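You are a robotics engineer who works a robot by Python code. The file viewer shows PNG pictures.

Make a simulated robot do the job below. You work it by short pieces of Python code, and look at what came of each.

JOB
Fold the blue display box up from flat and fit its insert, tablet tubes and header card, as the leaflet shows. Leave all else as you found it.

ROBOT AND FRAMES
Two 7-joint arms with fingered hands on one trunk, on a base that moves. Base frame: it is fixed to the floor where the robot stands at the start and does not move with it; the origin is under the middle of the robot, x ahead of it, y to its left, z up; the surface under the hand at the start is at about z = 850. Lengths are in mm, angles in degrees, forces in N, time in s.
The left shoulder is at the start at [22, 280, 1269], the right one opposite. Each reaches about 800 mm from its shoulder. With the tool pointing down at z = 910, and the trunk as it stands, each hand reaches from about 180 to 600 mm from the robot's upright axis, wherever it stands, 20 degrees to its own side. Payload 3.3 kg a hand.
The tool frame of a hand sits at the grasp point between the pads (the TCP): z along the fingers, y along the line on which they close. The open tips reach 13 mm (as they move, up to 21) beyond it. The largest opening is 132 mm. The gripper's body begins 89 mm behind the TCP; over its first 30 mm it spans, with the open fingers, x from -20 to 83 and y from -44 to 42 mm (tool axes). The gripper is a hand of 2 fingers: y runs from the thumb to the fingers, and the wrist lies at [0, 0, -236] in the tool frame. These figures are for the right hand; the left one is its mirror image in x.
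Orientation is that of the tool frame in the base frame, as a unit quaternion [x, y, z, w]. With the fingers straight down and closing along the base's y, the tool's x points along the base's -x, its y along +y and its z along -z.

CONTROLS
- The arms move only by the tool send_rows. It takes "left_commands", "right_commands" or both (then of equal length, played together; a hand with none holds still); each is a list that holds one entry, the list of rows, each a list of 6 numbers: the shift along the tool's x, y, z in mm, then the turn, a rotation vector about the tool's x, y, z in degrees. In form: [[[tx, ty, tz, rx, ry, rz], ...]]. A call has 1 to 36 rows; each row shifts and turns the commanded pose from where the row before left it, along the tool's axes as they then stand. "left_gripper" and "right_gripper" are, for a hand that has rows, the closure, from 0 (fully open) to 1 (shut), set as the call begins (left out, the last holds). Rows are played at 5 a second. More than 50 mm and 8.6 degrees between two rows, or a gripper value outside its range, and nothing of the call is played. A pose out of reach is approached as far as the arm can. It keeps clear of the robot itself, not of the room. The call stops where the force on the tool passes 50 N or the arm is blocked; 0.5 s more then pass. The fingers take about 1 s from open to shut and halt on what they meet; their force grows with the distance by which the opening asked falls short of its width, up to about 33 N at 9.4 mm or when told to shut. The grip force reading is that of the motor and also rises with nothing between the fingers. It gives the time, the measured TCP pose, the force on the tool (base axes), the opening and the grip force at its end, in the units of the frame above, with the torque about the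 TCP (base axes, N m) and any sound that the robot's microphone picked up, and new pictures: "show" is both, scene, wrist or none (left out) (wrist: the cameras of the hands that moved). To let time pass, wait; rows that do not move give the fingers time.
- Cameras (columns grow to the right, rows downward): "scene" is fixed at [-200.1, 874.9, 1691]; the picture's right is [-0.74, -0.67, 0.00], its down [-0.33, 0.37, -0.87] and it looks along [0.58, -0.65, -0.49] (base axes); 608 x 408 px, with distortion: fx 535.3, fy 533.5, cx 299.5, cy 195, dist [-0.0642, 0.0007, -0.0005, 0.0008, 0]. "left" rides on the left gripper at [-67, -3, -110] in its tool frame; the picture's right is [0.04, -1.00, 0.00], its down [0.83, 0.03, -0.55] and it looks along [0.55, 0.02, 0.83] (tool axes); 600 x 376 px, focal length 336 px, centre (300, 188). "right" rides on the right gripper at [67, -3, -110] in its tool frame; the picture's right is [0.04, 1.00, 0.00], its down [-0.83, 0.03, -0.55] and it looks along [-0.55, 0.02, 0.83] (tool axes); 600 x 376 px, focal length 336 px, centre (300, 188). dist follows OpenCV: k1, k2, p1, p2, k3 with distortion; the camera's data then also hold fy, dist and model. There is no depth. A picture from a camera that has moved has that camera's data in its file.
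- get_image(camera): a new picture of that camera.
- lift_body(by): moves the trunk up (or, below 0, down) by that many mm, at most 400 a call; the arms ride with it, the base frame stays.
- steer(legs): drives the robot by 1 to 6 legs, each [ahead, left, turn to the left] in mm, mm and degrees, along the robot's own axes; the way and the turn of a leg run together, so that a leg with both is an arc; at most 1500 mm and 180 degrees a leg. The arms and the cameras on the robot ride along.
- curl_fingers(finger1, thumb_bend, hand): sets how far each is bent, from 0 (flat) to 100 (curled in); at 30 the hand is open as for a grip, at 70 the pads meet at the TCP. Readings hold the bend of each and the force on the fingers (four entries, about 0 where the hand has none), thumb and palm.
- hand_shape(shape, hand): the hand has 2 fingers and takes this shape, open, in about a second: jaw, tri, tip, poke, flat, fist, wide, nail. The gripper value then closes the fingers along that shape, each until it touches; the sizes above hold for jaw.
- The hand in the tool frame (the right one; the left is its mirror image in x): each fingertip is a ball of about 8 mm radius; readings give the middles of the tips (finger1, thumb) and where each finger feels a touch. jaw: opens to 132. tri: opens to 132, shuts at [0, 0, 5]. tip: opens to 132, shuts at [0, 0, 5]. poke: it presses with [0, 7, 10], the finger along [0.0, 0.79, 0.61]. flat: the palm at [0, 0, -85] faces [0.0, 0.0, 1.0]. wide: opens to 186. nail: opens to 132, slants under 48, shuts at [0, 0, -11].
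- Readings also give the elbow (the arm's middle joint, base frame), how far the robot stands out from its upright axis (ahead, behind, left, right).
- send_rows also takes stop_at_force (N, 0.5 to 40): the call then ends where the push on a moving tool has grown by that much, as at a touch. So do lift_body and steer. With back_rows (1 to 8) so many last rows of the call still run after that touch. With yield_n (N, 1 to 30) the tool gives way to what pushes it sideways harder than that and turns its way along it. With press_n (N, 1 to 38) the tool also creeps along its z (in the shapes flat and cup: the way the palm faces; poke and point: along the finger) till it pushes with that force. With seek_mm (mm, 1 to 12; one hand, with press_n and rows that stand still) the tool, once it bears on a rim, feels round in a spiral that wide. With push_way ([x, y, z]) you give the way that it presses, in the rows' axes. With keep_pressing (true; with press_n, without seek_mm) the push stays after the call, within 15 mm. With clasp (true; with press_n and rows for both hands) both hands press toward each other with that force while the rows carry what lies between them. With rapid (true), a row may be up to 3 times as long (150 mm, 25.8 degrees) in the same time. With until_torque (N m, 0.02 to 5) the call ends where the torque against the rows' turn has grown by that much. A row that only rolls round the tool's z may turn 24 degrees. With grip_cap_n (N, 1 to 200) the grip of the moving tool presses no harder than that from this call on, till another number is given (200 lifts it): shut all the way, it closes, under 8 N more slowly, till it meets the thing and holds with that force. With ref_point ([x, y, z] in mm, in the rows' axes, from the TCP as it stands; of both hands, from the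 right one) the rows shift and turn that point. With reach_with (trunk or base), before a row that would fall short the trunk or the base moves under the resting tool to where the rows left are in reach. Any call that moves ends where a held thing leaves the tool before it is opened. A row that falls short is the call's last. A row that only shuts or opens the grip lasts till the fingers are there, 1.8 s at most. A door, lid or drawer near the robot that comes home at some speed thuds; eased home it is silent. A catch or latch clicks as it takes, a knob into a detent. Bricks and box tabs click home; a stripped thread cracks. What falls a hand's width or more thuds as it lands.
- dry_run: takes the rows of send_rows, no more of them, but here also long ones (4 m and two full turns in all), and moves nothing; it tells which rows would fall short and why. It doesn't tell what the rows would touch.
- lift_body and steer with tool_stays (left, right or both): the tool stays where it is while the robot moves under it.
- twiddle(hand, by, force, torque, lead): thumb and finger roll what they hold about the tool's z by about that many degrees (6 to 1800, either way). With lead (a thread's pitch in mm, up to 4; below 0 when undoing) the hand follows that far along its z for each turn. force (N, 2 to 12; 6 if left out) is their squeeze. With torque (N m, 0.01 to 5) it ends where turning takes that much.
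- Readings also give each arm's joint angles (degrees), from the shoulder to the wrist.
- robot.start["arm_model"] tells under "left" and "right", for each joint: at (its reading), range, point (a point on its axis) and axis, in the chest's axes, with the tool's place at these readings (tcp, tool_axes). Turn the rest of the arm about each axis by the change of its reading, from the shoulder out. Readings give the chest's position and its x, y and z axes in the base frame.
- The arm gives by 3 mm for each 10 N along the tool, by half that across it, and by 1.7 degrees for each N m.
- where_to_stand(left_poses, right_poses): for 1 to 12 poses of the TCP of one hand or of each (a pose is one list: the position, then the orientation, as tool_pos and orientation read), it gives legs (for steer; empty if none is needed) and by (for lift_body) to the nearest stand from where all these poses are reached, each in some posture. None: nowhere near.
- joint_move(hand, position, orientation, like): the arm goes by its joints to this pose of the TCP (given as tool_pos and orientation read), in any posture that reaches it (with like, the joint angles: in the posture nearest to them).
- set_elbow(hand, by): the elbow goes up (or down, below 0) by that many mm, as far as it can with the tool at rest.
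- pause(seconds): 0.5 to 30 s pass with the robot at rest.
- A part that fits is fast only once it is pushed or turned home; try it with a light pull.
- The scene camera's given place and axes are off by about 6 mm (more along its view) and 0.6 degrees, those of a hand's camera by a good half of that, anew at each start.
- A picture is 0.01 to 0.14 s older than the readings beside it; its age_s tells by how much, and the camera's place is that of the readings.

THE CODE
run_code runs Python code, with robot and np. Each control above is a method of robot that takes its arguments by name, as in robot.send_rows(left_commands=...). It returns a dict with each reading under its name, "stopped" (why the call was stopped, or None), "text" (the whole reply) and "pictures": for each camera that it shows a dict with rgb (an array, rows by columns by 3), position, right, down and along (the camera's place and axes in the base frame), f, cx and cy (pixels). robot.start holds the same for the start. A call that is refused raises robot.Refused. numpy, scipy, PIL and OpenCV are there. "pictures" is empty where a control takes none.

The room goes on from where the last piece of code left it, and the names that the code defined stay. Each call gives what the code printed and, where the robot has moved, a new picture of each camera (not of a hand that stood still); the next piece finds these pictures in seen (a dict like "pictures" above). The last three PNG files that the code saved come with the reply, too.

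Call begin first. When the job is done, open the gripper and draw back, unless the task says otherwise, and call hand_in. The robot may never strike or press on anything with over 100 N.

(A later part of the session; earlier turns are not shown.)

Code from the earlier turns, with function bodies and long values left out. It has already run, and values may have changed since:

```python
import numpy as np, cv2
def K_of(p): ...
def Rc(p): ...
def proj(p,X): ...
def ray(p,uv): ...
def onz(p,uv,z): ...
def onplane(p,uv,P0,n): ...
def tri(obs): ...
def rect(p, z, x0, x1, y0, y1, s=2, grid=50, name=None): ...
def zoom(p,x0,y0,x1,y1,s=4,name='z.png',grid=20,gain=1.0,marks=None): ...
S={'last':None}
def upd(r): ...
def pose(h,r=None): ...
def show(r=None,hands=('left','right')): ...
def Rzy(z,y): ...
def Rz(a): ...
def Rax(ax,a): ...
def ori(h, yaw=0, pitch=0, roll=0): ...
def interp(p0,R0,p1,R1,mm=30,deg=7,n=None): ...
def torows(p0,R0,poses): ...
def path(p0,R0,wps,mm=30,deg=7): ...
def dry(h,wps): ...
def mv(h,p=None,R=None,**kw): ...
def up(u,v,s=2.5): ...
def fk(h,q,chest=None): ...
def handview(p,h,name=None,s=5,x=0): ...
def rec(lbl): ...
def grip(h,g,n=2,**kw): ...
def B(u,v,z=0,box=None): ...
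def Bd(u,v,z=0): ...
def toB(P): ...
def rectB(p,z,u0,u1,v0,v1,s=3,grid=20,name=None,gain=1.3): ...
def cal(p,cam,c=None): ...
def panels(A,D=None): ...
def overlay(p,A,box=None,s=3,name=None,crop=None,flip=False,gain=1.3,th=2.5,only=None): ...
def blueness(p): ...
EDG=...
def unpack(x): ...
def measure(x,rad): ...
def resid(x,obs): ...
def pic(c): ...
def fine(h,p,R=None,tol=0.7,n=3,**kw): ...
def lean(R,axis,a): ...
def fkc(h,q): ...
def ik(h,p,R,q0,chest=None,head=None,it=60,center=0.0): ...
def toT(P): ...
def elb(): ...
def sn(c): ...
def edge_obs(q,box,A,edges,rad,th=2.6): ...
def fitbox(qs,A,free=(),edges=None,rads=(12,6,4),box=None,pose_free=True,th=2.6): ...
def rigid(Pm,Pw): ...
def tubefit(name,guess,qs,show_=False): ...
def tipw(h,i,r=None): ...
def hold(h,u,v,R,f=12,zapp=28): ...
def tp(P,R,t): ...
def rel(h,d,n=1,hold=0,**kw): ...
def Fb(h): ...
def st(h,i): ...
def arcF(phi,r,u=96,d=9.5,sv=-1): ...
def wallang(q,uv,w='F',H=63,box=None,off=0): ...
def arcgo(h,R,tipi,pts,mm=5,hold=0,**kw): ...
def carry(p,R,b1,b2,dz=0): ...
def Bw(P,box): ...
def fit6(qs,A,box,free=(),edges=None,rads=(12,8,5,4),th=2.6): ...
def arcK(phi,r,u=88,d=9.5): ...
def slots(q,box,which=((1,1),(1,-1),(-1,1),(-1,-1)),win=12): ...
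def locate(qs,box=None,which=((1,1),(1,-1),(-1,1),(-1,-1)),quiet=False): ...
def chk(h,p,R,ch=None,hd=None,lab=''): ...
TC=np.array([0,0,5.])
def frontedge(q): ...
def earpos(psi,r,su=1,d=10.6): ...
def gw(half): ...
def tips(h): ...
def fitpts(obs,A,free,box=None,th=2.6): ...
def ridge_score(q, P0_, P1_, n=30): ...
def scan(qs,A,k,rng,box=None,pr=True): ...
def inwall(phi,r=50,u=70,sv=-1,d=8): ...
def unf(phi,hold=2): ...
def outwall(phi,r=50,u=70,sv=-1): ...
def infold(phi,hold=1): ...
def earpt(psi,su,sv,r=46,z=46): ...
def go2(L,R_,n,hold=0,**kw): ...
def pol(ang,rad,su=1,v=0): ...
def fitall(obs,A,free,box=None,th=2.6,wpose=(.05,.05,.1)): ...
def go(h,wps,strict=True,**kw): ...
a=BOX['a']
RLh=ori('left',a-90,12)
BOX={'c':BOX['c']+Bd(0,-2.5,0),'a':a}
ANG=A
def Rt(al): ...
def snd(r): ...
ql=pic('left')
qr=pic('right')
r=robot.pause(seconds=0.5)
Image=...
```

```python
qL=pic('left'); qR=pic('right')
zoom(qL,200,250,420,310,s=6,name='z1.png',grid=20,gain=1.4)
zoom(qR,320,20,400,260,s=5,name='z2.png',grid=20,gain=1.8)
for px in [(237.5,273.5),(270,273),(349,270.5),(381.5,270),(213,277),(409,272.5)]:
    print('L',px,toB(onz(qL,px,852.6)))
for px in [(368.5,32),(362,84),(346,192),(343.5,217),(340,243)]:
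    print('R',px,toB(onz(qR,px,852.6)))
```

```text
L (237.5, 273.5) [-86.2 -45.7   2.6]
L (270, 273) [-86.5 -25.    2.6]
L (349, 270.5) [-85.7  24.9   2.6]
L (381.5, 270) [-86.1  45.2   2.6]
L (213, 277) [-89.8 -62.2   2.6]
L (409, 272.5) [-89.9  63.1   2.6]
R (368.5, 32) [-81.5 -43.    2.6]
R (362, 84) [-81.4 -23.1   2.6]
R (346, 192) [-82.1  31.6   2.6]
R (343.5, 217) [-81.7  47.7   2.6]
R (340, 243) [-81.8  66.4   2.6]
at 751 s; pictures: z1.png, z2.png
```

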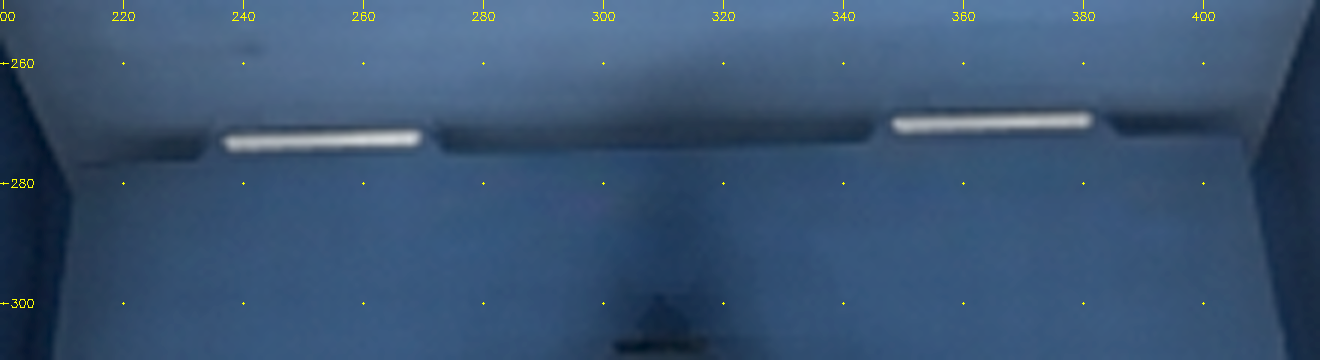

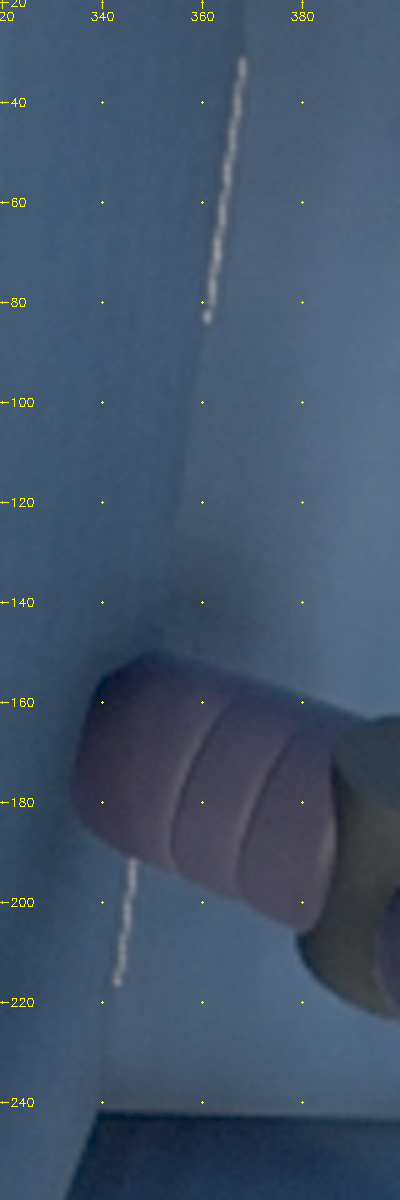

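```python
for cap in [19,25]:
    r=grip('right',1.0,n=6,grip_cap_n=cap); snd(r); print(cap,r['right_grip_width'],r['right_finger_force']); tips('right')
    if r['right_grip_width']<13: break
qL=pic('left')
zoom(qL,180,230,440,376,s=4,name='z1.png',grid=20,gain=1.4)
```

```text
19 20.2 19.2
  tips [-89.7  -0.2  33.3] [-120.    -1.    33.5] F [-4.9  0.6  0.2] ff 11.7 17.2 
25 18.2 25.2
  tips [-92.1   0.1  34.1] [-119.5   -0.8   33.2] F [-5.7  0.7  0.2] ff 16.4 22.4
at 754 s; pictures: scene, right, z1.png
```

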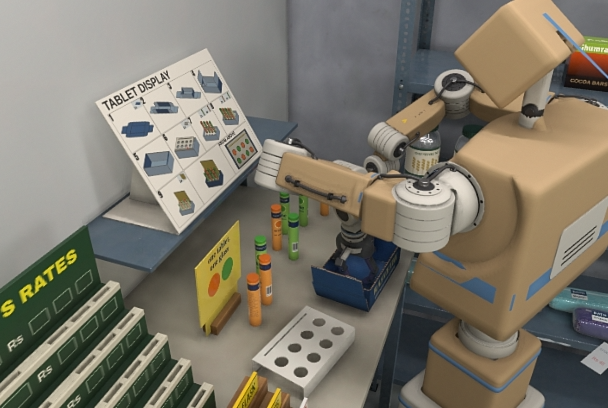

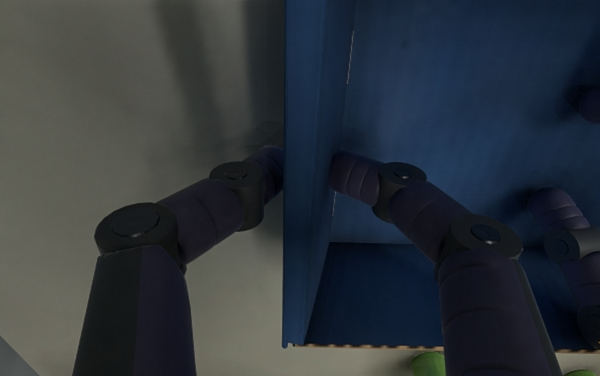

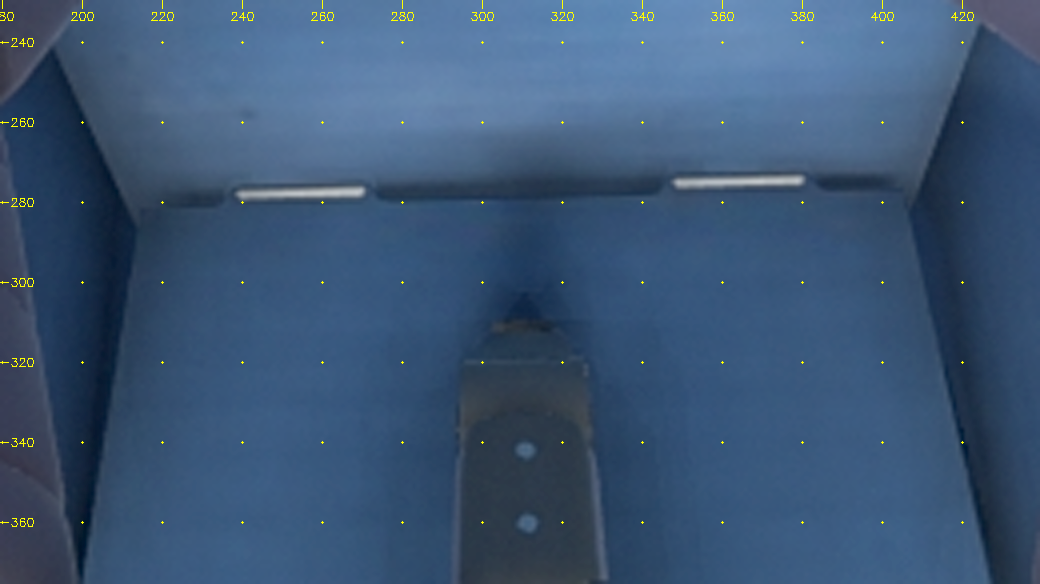

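```python
for cap in [30,40]:
    r=grip('right',1.0,n=8,grip_cap_n=cap); snd(r); print(cap,r['right_grip_width'],r['right_finger_force']); tips('right')
    if r['right_grip_width']<12: break
qL=pic('left')
zoom(qL,180,230,440,376,s=4,name='z1.png',grid=20,gain=1.4)
```

```text
30 14.4 29.9
  tips [-97.2  -2.1  35.7] [-116.4   -2.4   36.2] F [-7.9  0.3  0.3] ff 20.4 27.7 
40 13.8 32.8
  tips [-97.3  -2.   35.7] [-116.5   -2.3   36.2] F [-7.8  0.4  0.2] ff 23.0 30.9
at 759 s; pictures: scene, right, z1.png
```

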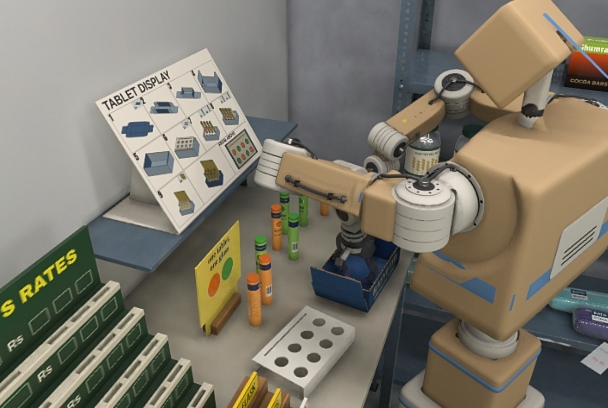

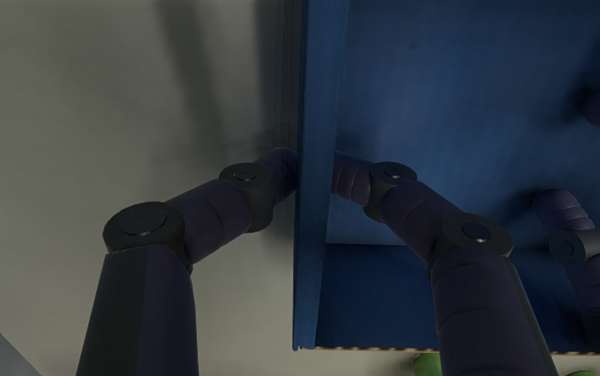

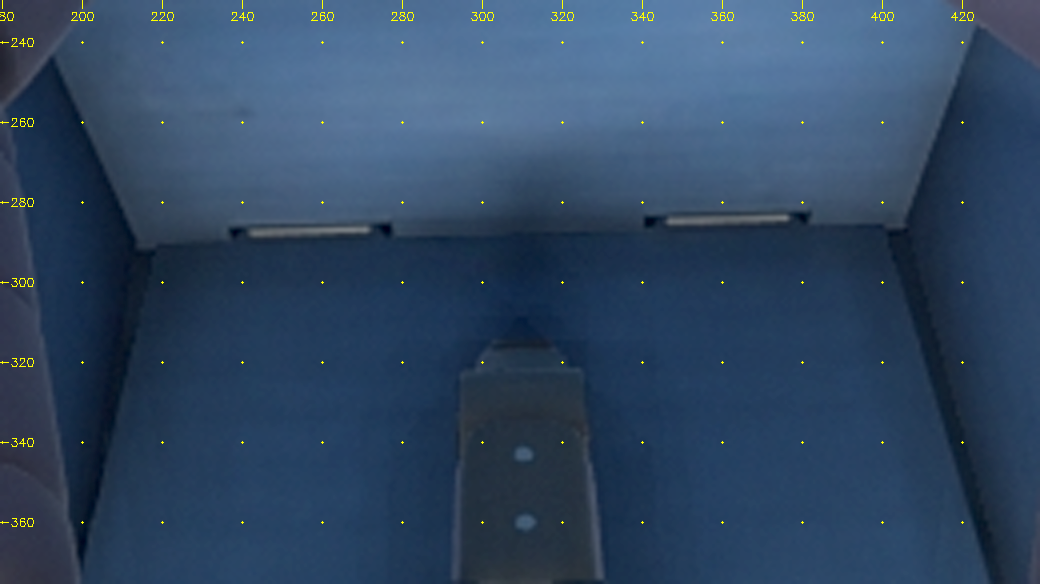

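```python
print(r['text'])
qR=pic('right')
for px in [(241,287.5),(272,287),(346,284.5),(377,284),(237,287.5),(277,287),(218,290.5),(401,286)]:
    print('L',px,toB(onz(qL,px,852.6)))
zoom(qR,240,0,400,376,s=3,name='z2.png',grid=20,gain=1.8)
```

```text
t: 759.5
left_tool_pos: [389.9, 3.5, 868.7]
left_orientation: [0.784, -0.612, 0.083, 0.063]
left_force: [-1.3, 4.1, 15.5]
left_mean force: [-2.23, 4.11, 15.47]
left_still pressing with: 16
left_wrist_torque: [0.12, 0.0, -0.01]
left_grip_width: 31.1
left_finger_force: 0.1
left_shape: jaw
left_bend: [60.0, 61.0]
left_finger forces: [8.2, 0.0, 0.0, 0.0, 7.6, 0.0]
left_fingertips: [[0.4, 24.1, 4.8], [-0.2, -24.3, 5.3]]
left_touch: [[-4.7, 22.9, 14.1], [-5.2, -27.9, 14.0]]
left_joint angles: [90.0, 12.0, -116.9, 106.7, -52.9, -13.1, 22.6]
left_elbow: [404.9, 240.0, 1260.3]
right_tool_pos: [416.6, -114.0, 887.8]
right_orientation: [-0.12, 0.993, -0.003, 0.0]
right_force: [2.3, -7.5, 0.2]
right_mean force: [2.36, -7.51, -0.17]
right_wrist_torque: [0.0, 0.02, 0.02]
right_grip_width: 13.8
right_finger_force: 32.8
right_shape: jaw
right_bend: [71.0, 67.0]
right_finger forces: [23.0, 0.0, 0.0, 0.0, 30.9, 0.0]
right_fingertips: [[0.3, 8.0, 2.1], [0.5, -11.2, 1.7]]
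right_touch: [[-0.3, 3.4, 2.1], [0.4, -5.4, 2.5]]
right_joint angles: [95.8, -10.4, -120.7, 77.1, -60.4, 11.5, 67.7]
right_elbow: [325.8, -271.1, 1284.6]
right joints allow a turn about the tool's z of: [120.0, -90.0]
trunk travel left (down, up): [-559.0, 202.0]
robot x, y, heading: [49.6, -30.6, -7.7]
stands out: [412.0, 309.0, 378.0, 341.0]
chest position: [58.0, -30.9, 1273.9]
chest axes: [[0.991, -0.1331, -0.0133], [0.1331, 0.9911, 0.0001], [0.0132, -0.0019, 0.9999]]
L (241, 287.5) [-104.5  -47.6    2.6]
L (272, 287) [-105.   -26.5    2.6]
L (346, 284.5) [-104.2   23.7    2.6]
L (377, 284) [-104.7   44.5    2.6]
L (237, 287.5) [-104.4  -50.4    2.6]
L (277, 287) [-105.2  -23.1    2.6]
L (218, 290.5) [-107.9  -64.2    2.6]
L (401, 286) [-108.3   61.2    2.6]
at 759 s; pictures: z2.png
```

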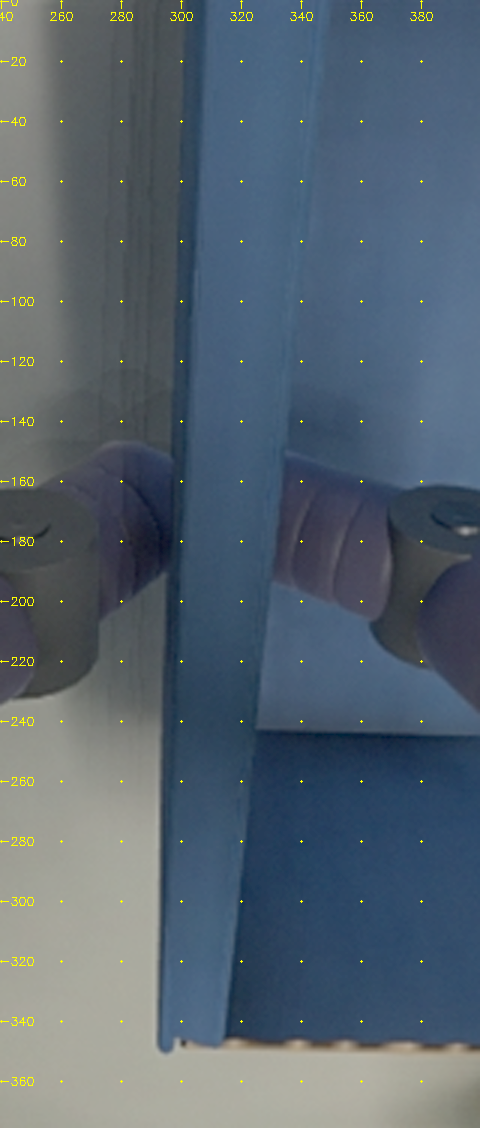

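```python
base_keys=set(r.keys())
def snd(r):
    for l in r['text'].split('\n'):
        k=l.split(':')[0]
        if not (k.startswith('left_') or k.startswith('right_') or k in ('t','stands out','chest position','chest axes','robot x, y, heading','trunk travel left (down, up)') or 'joints allow' in k): print('   >>',l[:250])
for cap in [20,10,4]:
    r=grip('right',1.0,n=5,grip_cap_n=cap); snd(r); print(cap,r['right_grip_width'],r['right_finger_force']); tips('right')
qL=pic('left')
zoom(qL,180,230,440,376,s=4,name='z1.png',grid=20,gain=1.4)
```

```text
20 12.7 20.6
  tips [-95.5  -1.7  34.7] [-115.2   -2.2   36. ] F [-7.3 -0.2  0.4] ff 11.8 18.9 
   >> heard: click, click
10 11.9 10.1
  tips [-95.5  -2.1  35.5] [-116.3   -1.7   34. ] F [-7.8  0.2 -0.2] ff 2.5 9.4 
4 13.0 3.9
  tips [-92.6  -1.1  36.3] [-116.9   -1.4   34.7] F [-3.7 -0.3 -1.7] ff 0.0 3.9
at 765 s; pictures: scene, z1.png
```

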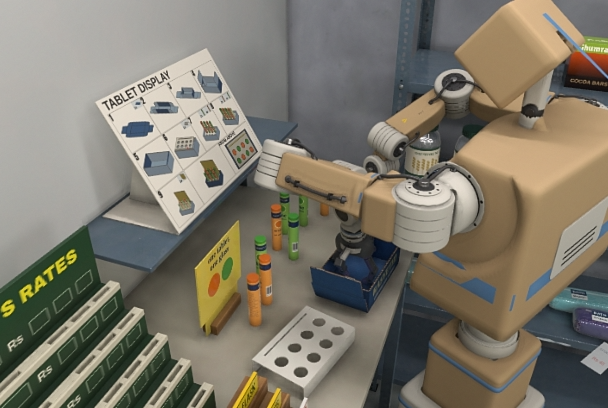

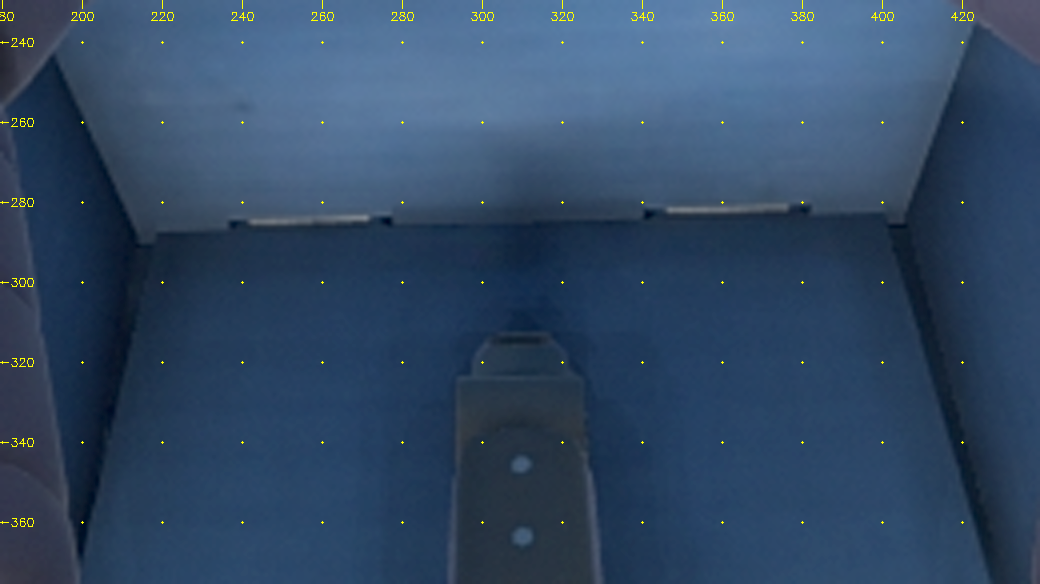

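```python
r=grip('right',0.72,n=4,grip_cap_n=10); snd(r); tips('right')
r=mv('right',B(-106,0,120),Rt(0),quiet=True); snd(r)
r=mv('right',B(-130,-10,170),Rt(0),quiet=True); snd(r); elb()
qL=pic('left'); qR=pic('right')
zoom(qL,180,230,440,376,s=4,name='z1.png',grid=20,gain=1.4)
rectB(qR,2.6,-160,160,-110,110,s=3,name='z2.png',gain=1.7);
```

```text
>> heard: click, click
  tips [-77.   -0.4  34.1] [-129.8   -1.1   34.3] F [-0.1 -0.1  0.3] ff 0.0 0.1 
  elbows T: L [ 461.9   74.8 1259.9] R [ 173.3 -409.8 1377.7] base [49.6, -30.6, -7.7] chest [58.0, -29.8, 1276.6]
at 771 s; pictures: scene, right, z1.png, z2.png
```

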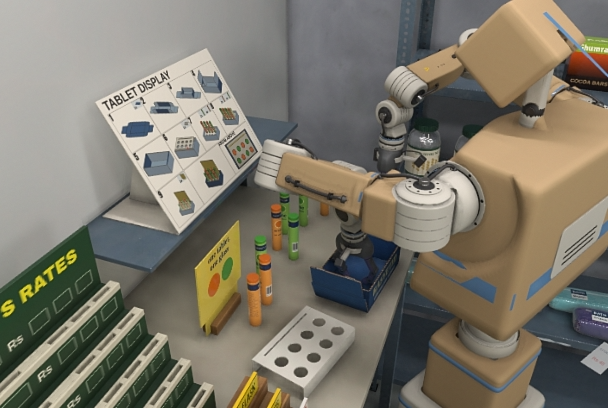

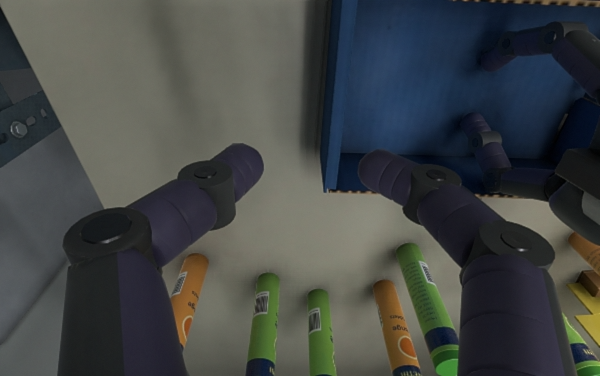

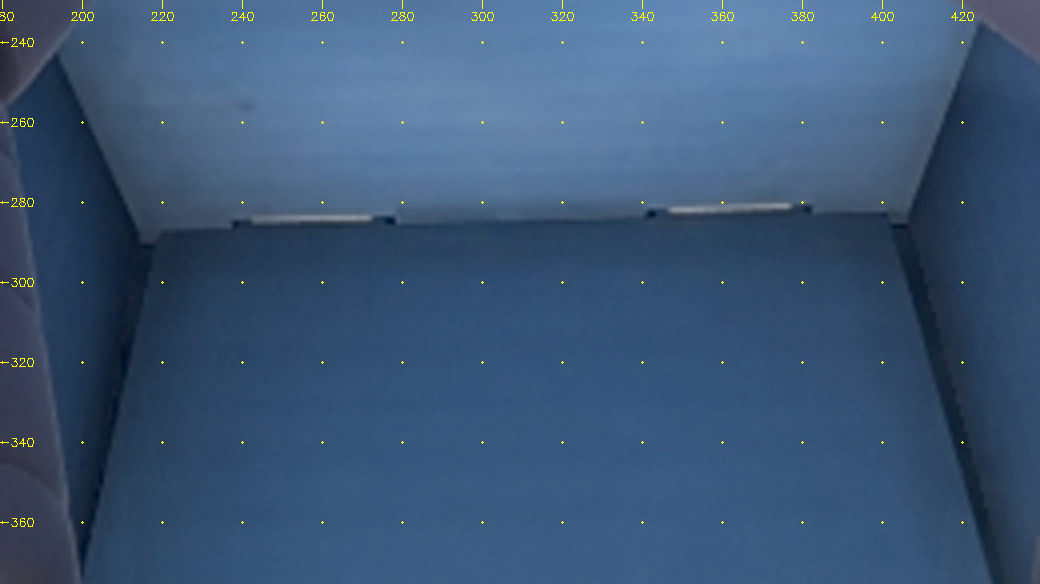

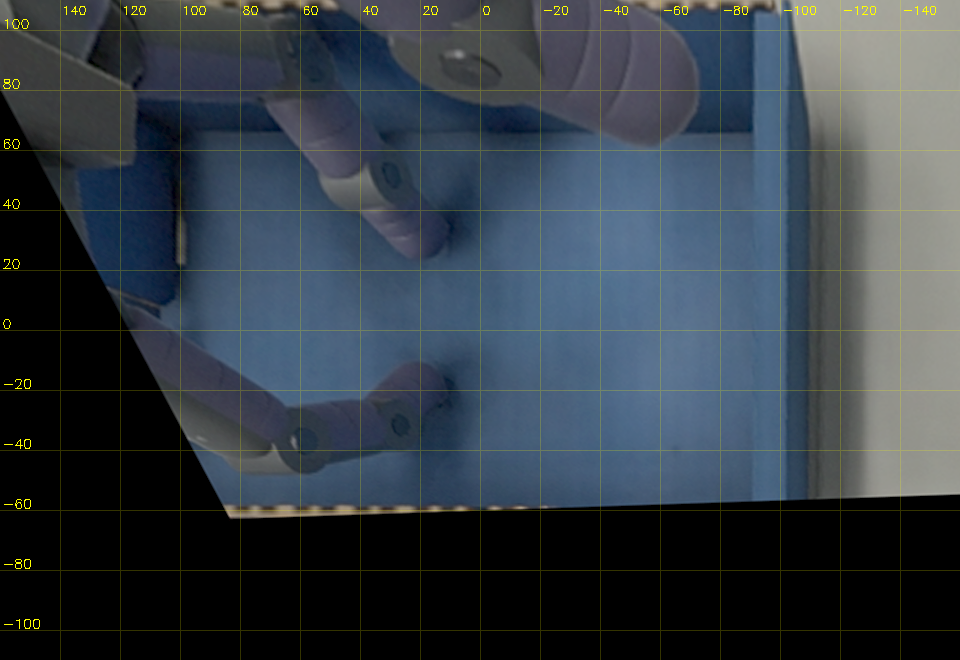

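```python
r=rel('left',[0,0,12],n=3); snd(r)
r=mv('left',B(5,0,150),RLh,quiet=True); snd(r); elb()
RRh=ori('right',a+90,12)
print(RRh.apply([1,0,0]),RRh.apply([0,0,1]),Bd(1,0,0))
for u in [-20,-40,-55,-70]:
    chk('right',B(u,0,17),RRh,lab=f'hold {u}')
chk('right',B(-55,0,110),RRh,lab='above')
for yaw in [a-90,a+90]:
  for pit in [3,10]:
    Rb=ori('left',yaw,pit)
    for u,z in [(178,103),(105,119),(56,68)]:
        chk('left',tp(B(u,0,z),Rb,TC)[0],Rb,lab=f'bar {yaw:.0f} {pit} {u}')
qL=pic('left'); qR=pic('right')
```

```text
elbows T: L [ 458.1   86.3 1351.3] R [ 172.8 -408.2 1377.1] base [49.6, -30.6, -7.7] chest [58.1, -30.6, 1280.5]
[ 0.2 -0.9 -0.2] [-0.1  0.2 -1. ] [-0.2  1.   0. ]
hold -20 right [  84  -13 -112   66  -59    8  -30] err 0.0 m 10 elbowT [ 203. -357. 1238.] wristT [ 342. -232. 1168.]
hold -40 right [  84  -10 -112   69  -58    8  -31] err 0.0 m 13 elbowT [ 199. -375. 1240.] wristT [ 339. -252. 1168.]
hold -55 right [  85   -7 -112   70  -58    8  -32] err 0.0 m 16 elbowT [ 196. -387. 1242.] wristT [ 337. -267. 1168.]
hold -70 right [  85   -5 -113   72  -57    8  -33] err 0.0 m 18 elbowT [ 192. -399. 1244.] wristT [ 335. -281. 1168.]
above right [ 102   -5 -113   83  -56   19  -20] err 0.0 m 18 elbowT [ 192. -395. 1326.] wristT [ 325. -262. 1258.]
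bar -76 3 178 left [ 110   34 -122  136  -62   -5   28] err 0.0 m 8 elbowT [ 476.  193. 1351.] wristT [ 391.   34. 1265.]
bar -76 3 105 left [ 112   20 -119  126  -59    3   34] err 0.0 m 18 elbowT [ 463.  121. 1372.] wristT [ 374.  -33. 1280.]
bar -76 3 56 left [ 101   10 -118  112  -59   -1   31] err 0.0 m 25 elbowT [ 457.   70. 1324.] wristT [ 371.  -84. 1230.]
bar -76 10 178 left [ 106   45 -119  139  -61   -9   21] err 0.0 m 5 elbowT [ 475.  241. 1330.] wristT [ 401.   69. 1260.]
bar -76 10 105 left [ 109   28 -117  131  -58   -4   31] err 0.0 m 13 elbowT [ 474.  161. 1356.] wristT [ 385.   -0. 1277.]
bar -76 10 56 left [  98   18 -116  118  -57   -9   28] err 0.0 m 26 elbowT [ 473.  107. 1308.] wristT [ 384.  -52. 1225.]
bar 104 3 178 left [ 112   26 -124  133  -62    0 -148] err 0.0 m 11 elbowT [ 471.  154. 1365.] wristT [ 382.    5. 1265.]
bar 104 3 105 left [ 114   13 -121  121  -59    9 -144] err 0.0 m 23 elbowT [ 448.   89. 1385.] wristT [ 364.  -60. 1280.]
bar 104 3 56 left [ 105    3 -122  107  -58    6 -147] err 0.0 m 25 elbowT [ 438.   38. 1338.] wristT [ 360. -111. 1229.]
bar 104 10 178 left [ 113   18 -126  128  -63    6 -145] err 0.0 m 16 elbowT [ 460.  112. 1374.] wristT [ 371.  -27. 1261.]
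bar 104 10 105 left [ 115    5 -123  115  -60   16 -144] err 0.0 m 24 elbowT [ 430.   54. 1390.] wristT [ 353.  -91. 1276.]
bar 104 10 56 left [ 105   -5 -125   99  -61   15 -148] err 0.0 m 18 elbowT [ 416.    7. 1339.] wristT [ 347. -142. 1225.]
at 773 s; pictures: scene, left
```

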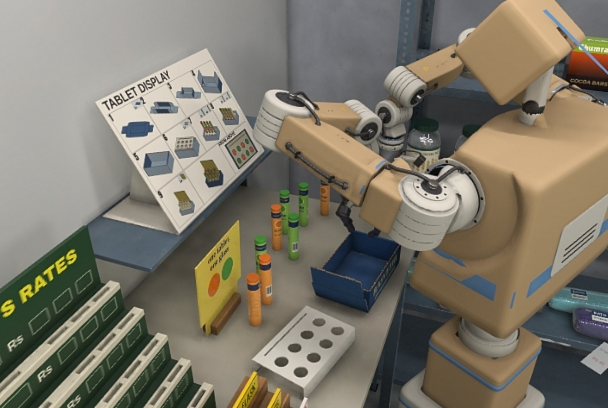

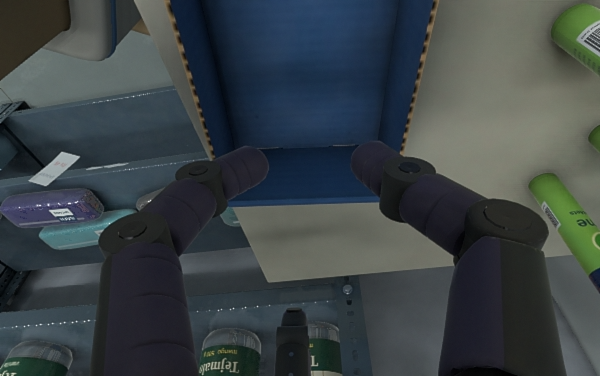

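```python
RLb=ori('left',a-90,3)
r=go('left',[(B(20,0,175),RLh),(B(150,0,185),RLb)],quiet=True,grip=0.8); elb()
qL=pic('left')
r=go('right',[(B(-90,0,150),RRh)],quiet=True,grip=0.75); elb()
qR=pic('right')
ANG.update({'R':90,'Rs':90,'Ri':90,'FR':90,'KR':90,'F':90,'K':90})
i1=overlay(qL,ANG,s=2,name='z1.png'); i2=overlay(qR,ANG,s=2,name='z2.png')
print(EDG)
```

```text
elbows T: L [ 465.4  187.9 1389.7] R [ 172.  -412.  1376.7] base [49.6, -30.6, -7.8] chest [59.1, -29.0, 1280.0]
  elbows T: L [ 467.5  188.  1388.3] R [ 169.6 -412.8 1381.8] base [49.6, -30.6, -7.7] chest [58.4, -30.7, 1282.6]
[('F', 1, 2), ('K', 1, 2), ('FL', 2, 3), ('FL', 3, 4), ('FL', 4, 5), ('FR', 2, 3), ('FR', 3, 4), ('FR', 4, 5), ('KL', 2, 3), ('KL', 3, 4), ('KL', 4, 5), ('KR', 2, 3), ('KR', 3, 4), ('KR', 4, 5), ('Li', 0, 1), ('Li', 2, 3), ('Ri', 0, 1), ('Ri', 2, 3), ('Li', 1, 2), ('Ri', 1, 2)]
at 778 s; pictures: scene, right, left, z1.png, z2.png
```

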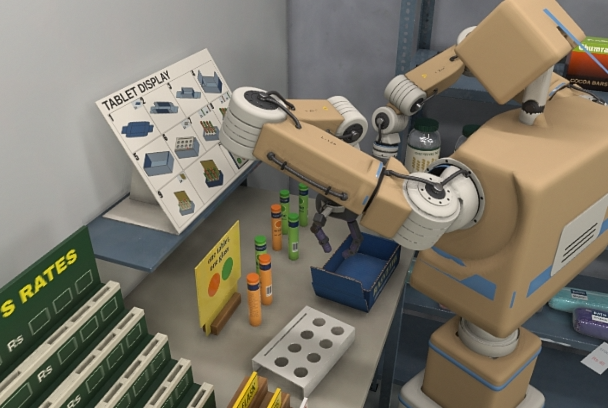

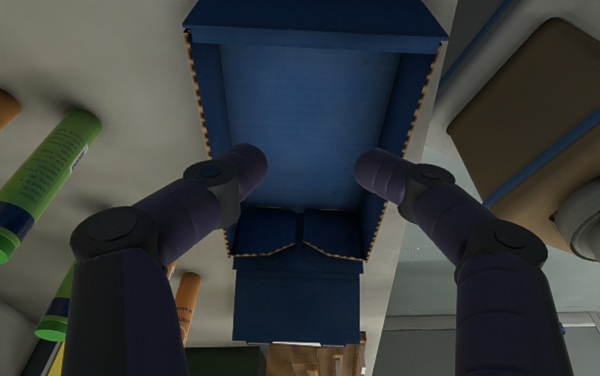

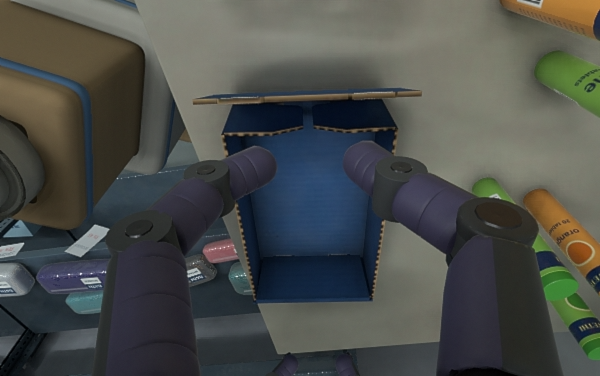

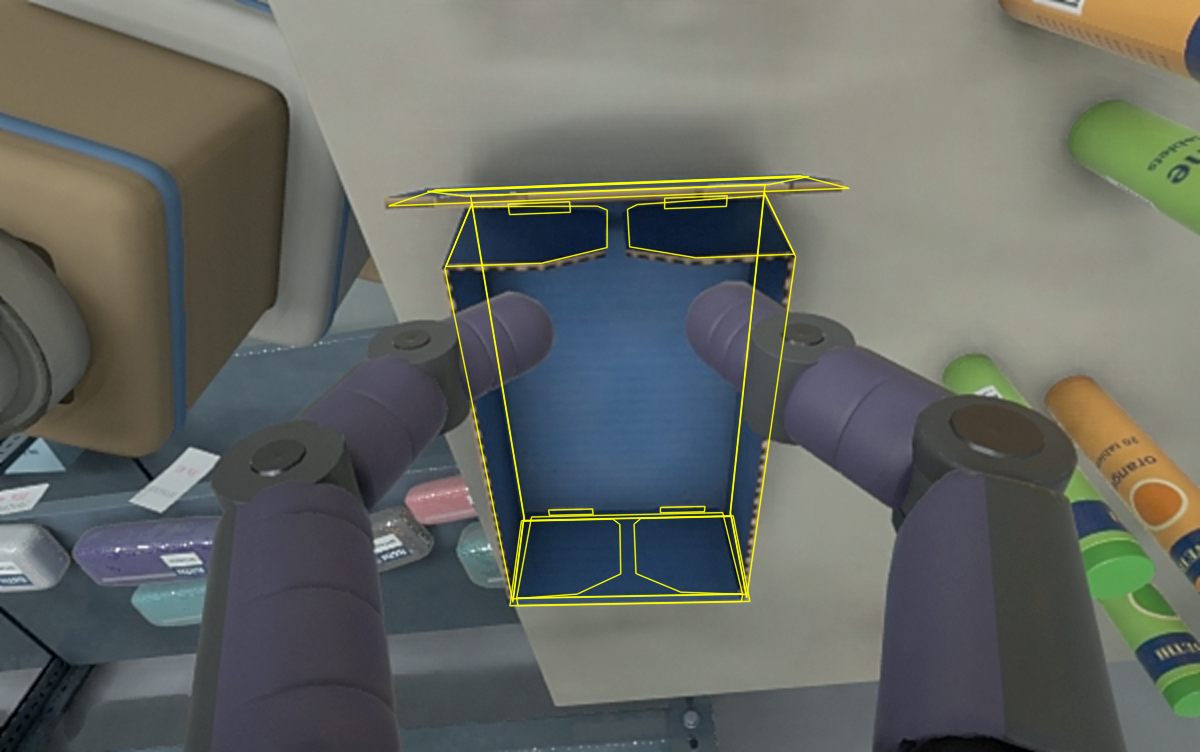

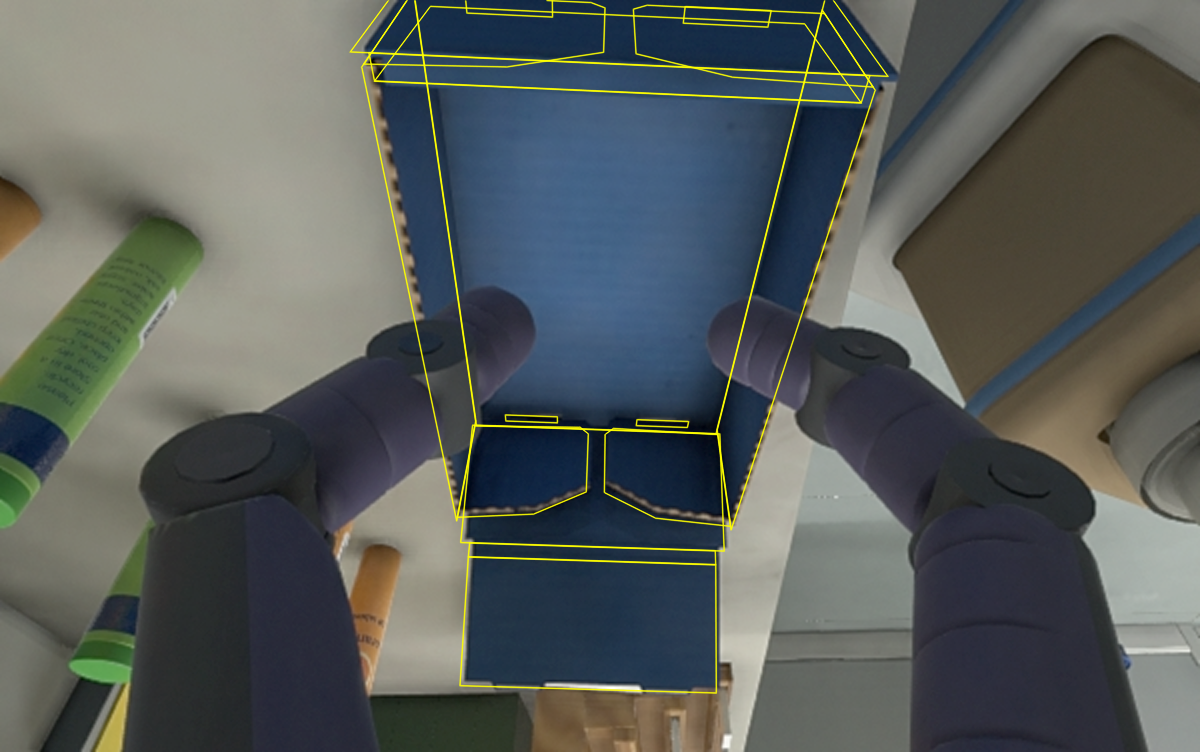

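```python
E2=[e for e in EDG if e[0] in ('F','K','FL','KL','Li')]
ANG.update({'FL':96,'KL':96})
b,A2=fitbox([qL,qR],ANG,free=('FL','KL','L','Li','F','K'),edges=E2,rads=(6,4,3))
BOX.update(b); ANG.update(A2); a=BOX['a']
RRh=ori('right',a+90,12)
print(panels(ANG)['Li'])
r=go('right',[(B(-50,0,110),RRh)],quiet=True)
r=hold('right',-50,0,RRh,f=16,zapp=28); tips('right')
```

```text
fit [38, 62] rms 0.44 [391.1 -16.9 850. ] 13.83 {'FL': 96.1, 'KL': 95.4, 'L': 62.3, 'Li': 9.2, 'F': 93.3, 'K': 90.2}
[[141.5  63.4  62. ]
 [160.5  60.4 118.7]
 [160.5 -60.4 118.7]
 [141.5 -63.4  62. ]]
t 784.0 stopped: None {}
  right [405.3 -62.6 866.2] y [-0.97, -0.24, -0.0] z [-0.05, 0.2, -0.98] F [2.8, -1.0, 10.6] w 34.0 g 9.0 J [91, -9, -124, 76, -46, 13, -22]
   at [-47.8   2.9  16.2]
  elbows T: L [ 465.8  186.9 1388.6] R [ 200.5 -380.  1270.4] base [49.6, -30.6, -7.7] chest [58.5, -29.8, 1283.5]
  tips [-47.5 -18.9  12.5] [-46.7  26.4  12.2] F [-1.6  2.5 10.6] ff 1.9 8.9
at 784 s; pictures: scene, right
```

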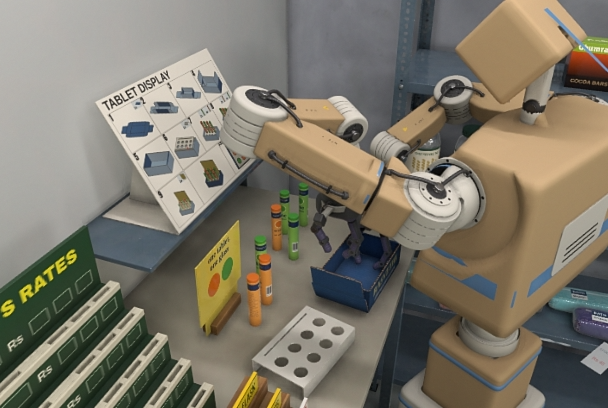

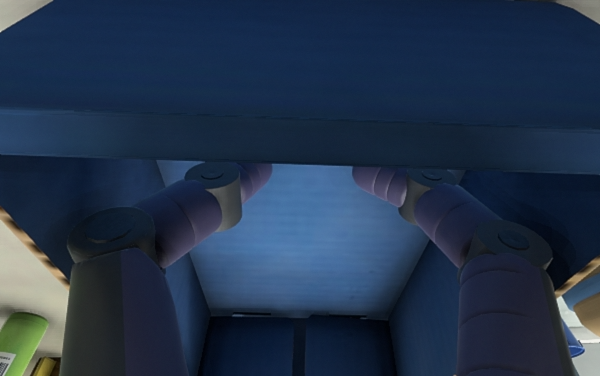

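```python
def Rb(p): return ori('left',a-90,p)
r=go('left',[tp(B(188,0,165),Rb(3),TC),tp(B(186,0,103),Rb(3),TC)],quiet=True,mm=15); tips('left')
print('R F',Fb('right'))
for (u,z,p) in [(152,113,3),(128,118,3),(105,119,3)]:
    r=go('left',[tp(B(u,0,z),Rb(p),TC)],quiet=True,mm=5,stop_at_force=12); snd(r); tips('left')
    if r['stopped']: break
print('R F',Fb('right')); elb()
```

```text
(touch lost, resuming)
  tips [186.2 -21.6 103.1] [186.7  22.1 104. ] F [ 0.3  1.3 -0.4] ff 0.1 0.0 
R F [-0.1  0.8 16.2]
  tips [151.7 -21.6 110.9] [151.7  22.1 111.7] F [-0.5 -0.   0.1] ff 0.1 0.2 
  tips [130.5 -20.8 118.3] [130.5  22.9 119.1] F [ 0.7 -0.3  1.1] ff 0.1 0.3 
  tips [104.5 -21.5 117.4] [104.8  20.7 118.3] F [ 1.3 -0.5  0.9] ff 0.0 1.3 
R F [-0.2 -1.  18. ]
  elbows T: L [ 471.1  118.7 1341.3] R [ 202.  -379.5 1273.5] base [49.6, -30.6, -7.7] chest [56.5, -29.4, 1284.1]
at 793 s; pictures: scene, left
```

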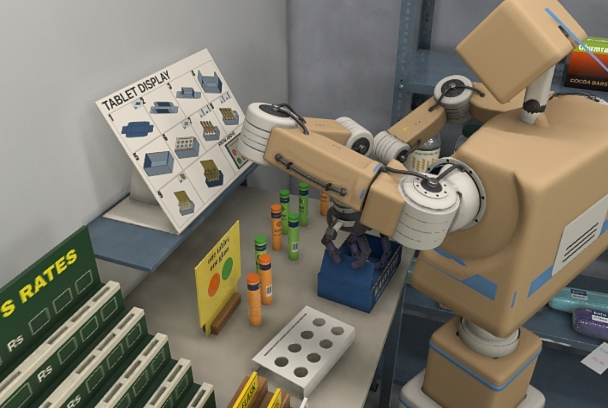

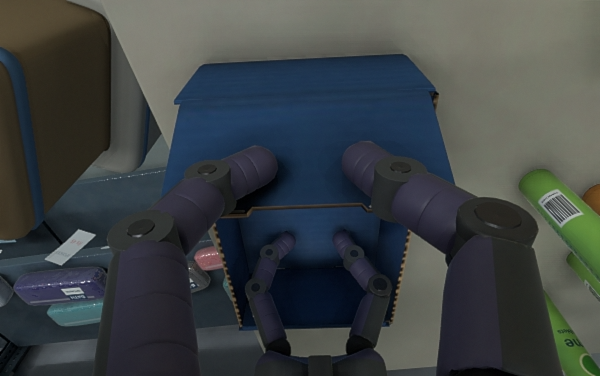

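```python
for (u,z,p) in [(89,119,4),(73,111,6),(60,97.5,8),(53,81,10),(56,68,10)]:
    r=go('left',[tp(B(u,0,z),Rb(p),TC)],quiet=True,mm=4,stop_at_force=12); snd(r); tips('left')
    if r['stopped']: break
print('R F',Fb('right')); elb(); qR=pic('right'); qL=pic('left')
Image.fromarray(qR['rgb']).save('z1.png')
```

```text
tips [ 89.3 -20.9 117.7] [ 89.2  22.2 119. ] F [1.7 0.3 0.7] ff 0.3 1.5 
  tips [ 73.4 -22.5 111.6] [ 73.4  19.9 112.7] F [1.7 0.4 1.3] ff 0.1 2.1 
  tips [ 58.4 -21.   97. ] [57.9 22.7 97.6] F [ 0.6 -0.8  1.1] ff 1.6 0.2 
  tips [ 54.6 -19.3  78.8] [54.3 24.4 79. ] F [ 1.  -0.2  1.3] ff 0.2 1.3 
  tips [ 55.3 -20.9  67.7] [54.9 21.6 69.1] F [-0.1  0.9  2.9] ff 0.1 1.7 
R F [ 0.8 -1.5 15. ]
  elbows T: L [ 472.   104.8 1298.1] R [ 198.3 -381.6 1269.1] base [49.6, -30.6, -7.7] chest [57.4, -29.4, 1285.3]
at 799 s; pictures: scene, left, z1.png
```

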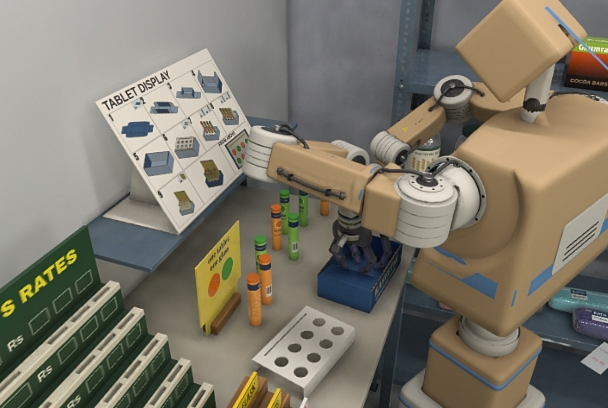

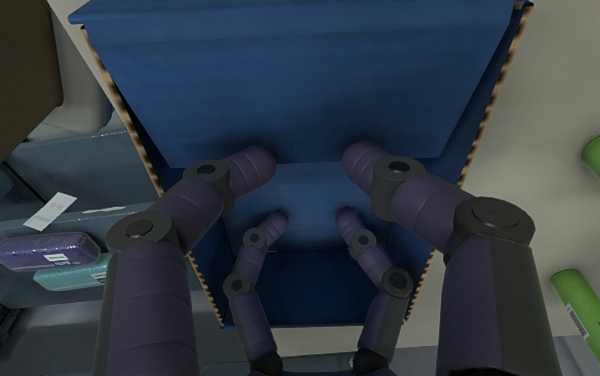

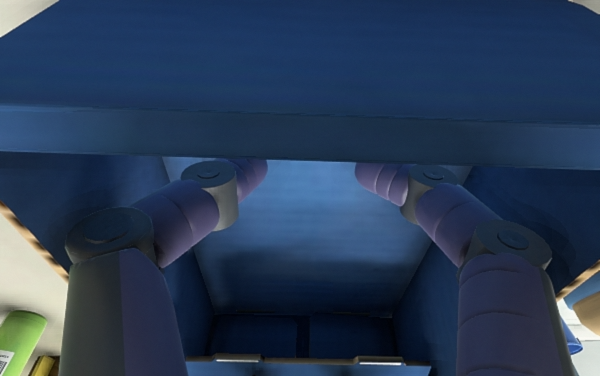

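```python
r=upd(robot.pause(seconds=14)); snd(r)
r=go('left',[tp(B(54,0,82),Rb(10),TC),tp(B(60,0,99),Rb(8),TC),tp(B(74,0,114),Rb(6),TC),tp(B(100,0,130),Rb(5),TC),tp(B(120,0,160),Rb(3),TC)],quiet=True,mm=8); tips('left')
qL1=pic('left')
def Lt(al): return lean(ori('left',a,0),Bd(0,1,0),-al)
print(Lt(15).apply([0,1,0]),Lt(15).apply([0,0,1]),Bd(1,0,0))
r=go('left',[(B(135,0,165),Lt(15))],quiet=True,grip=0.58); tips('left'); elb()
qL=pic('left'); qR=pic('right')
A1=dict(ANG); A1.update({'L':68,'Ls':30,'Li':44})
overlay(qL1,A1,s=2,name='z1.png'); overlay(qL,A1,s=2,name='z2.png');
```

```text
tips [120.1 -22.2 159.8] [120.1  21.6 161.4] F [-0.2  0.6 -0.6] ff 0.0 0.0 
[ 0.2 -0.9  0.3] [ 0.1 -0.3 -1. ] [-0.2  1.   0. ]
  tips [100.5  -0.4 167.9] [170.1  -0.6 150.3] F [-0.1  0.6 -0.3] ff 0.0 0.0 
  elbows T: L [ 477.3  224.1 1345.7] R [ 200.4 -381.9 1272.4] base [49.6, -30.6, -7.7] chest [57.2, -28.4, 1282.2]
at 820 s; pictures: scene, left, z1.png, z2.png
```

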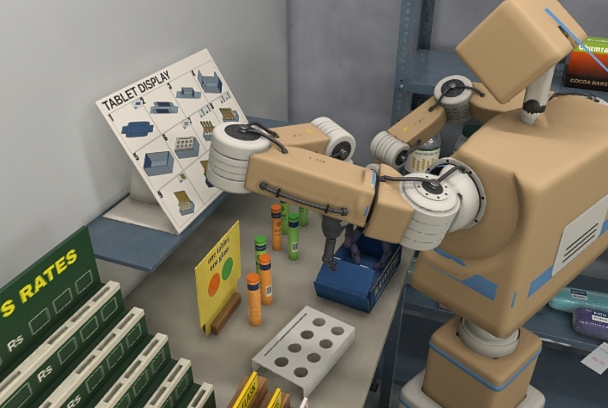

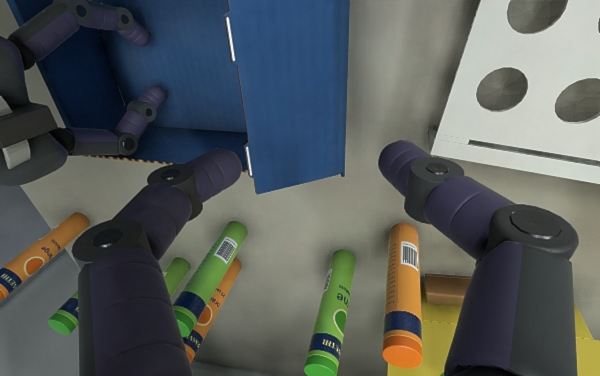

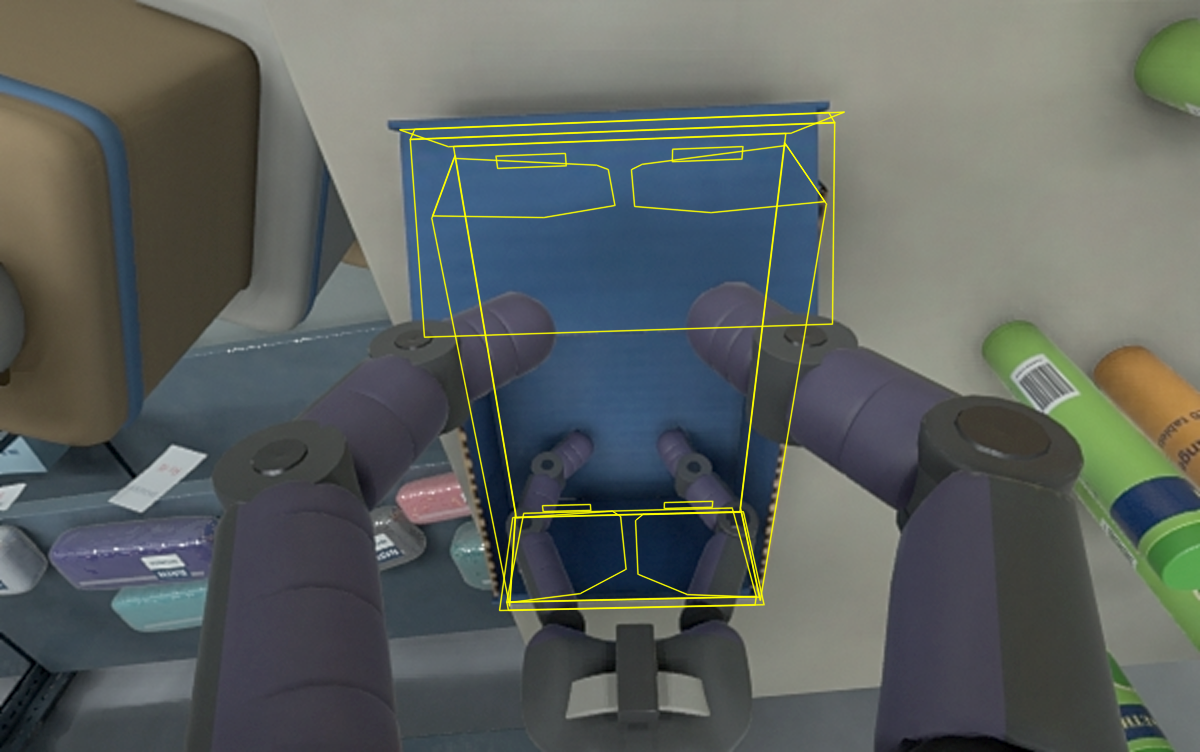

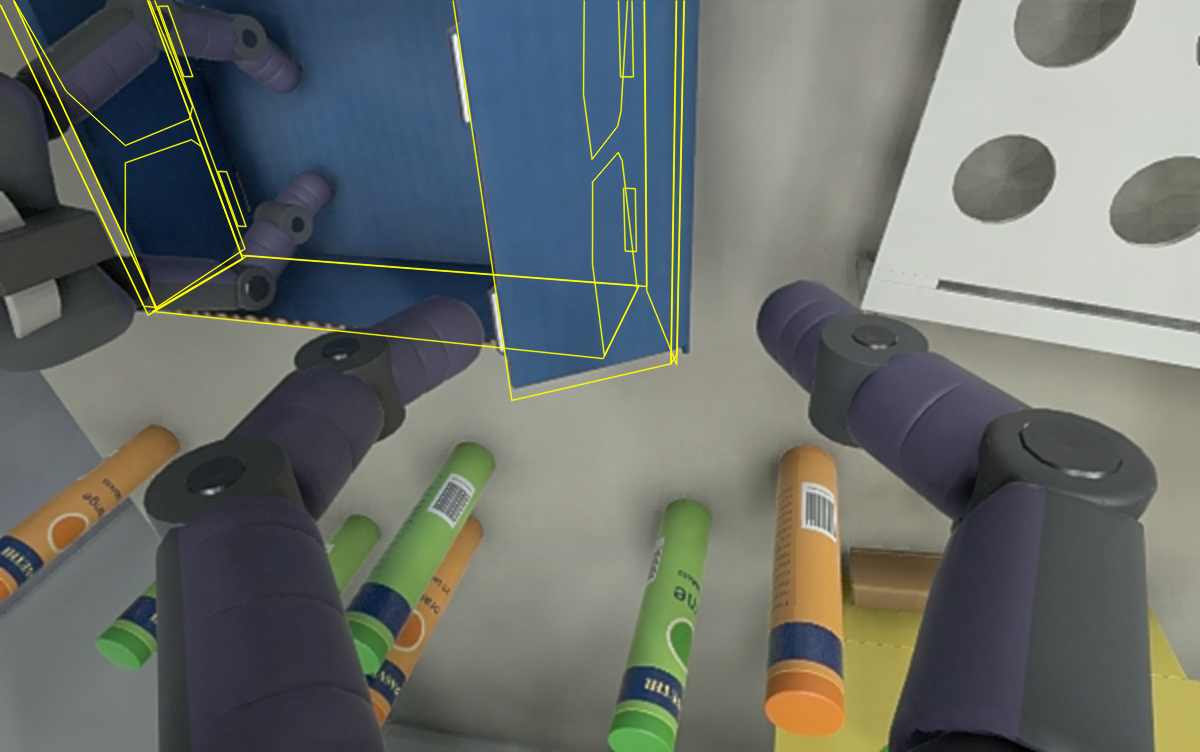

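```python
E3=[('F',1,2),('K',1,2),('Li',0,1),('Li',2,3),('Li',1,2)]
A1.update({'L':66,'Li':46})
b,A2=fitbox([qL1,qL,qR],A1,free=('L','Li'),edges=E3,rads=(10,6,4))
print(toB(b['c']),b['a']-BOX['a'])
overlay(qL,A2,box=b,s=2,name='z2.png'); overlay(qR,A2,box=b,s=2,name='z1.png'); print(panels(A2)['Li'])
print(S['last']['left_fingertips'])
```

```text
fit [31, 13, 5] rms 0.93 [390.3 -24.5 850. ] 14.53 {'L': 60.6, 'Li': 50.4}
[-7.3 -2.5  0. ] 0.6944388484639674
[[139.9  63.4  61.9]
 [ 93.5  60.4  99.5]
 [ 93.5 -60.4  99.5]
 [139.9 -63.4  61.9]]
[[0.1, 35.5, 4.7], [-0.2, -36.3, 4.0]]
at 820 s; pictures: z2.png, z1.png
```

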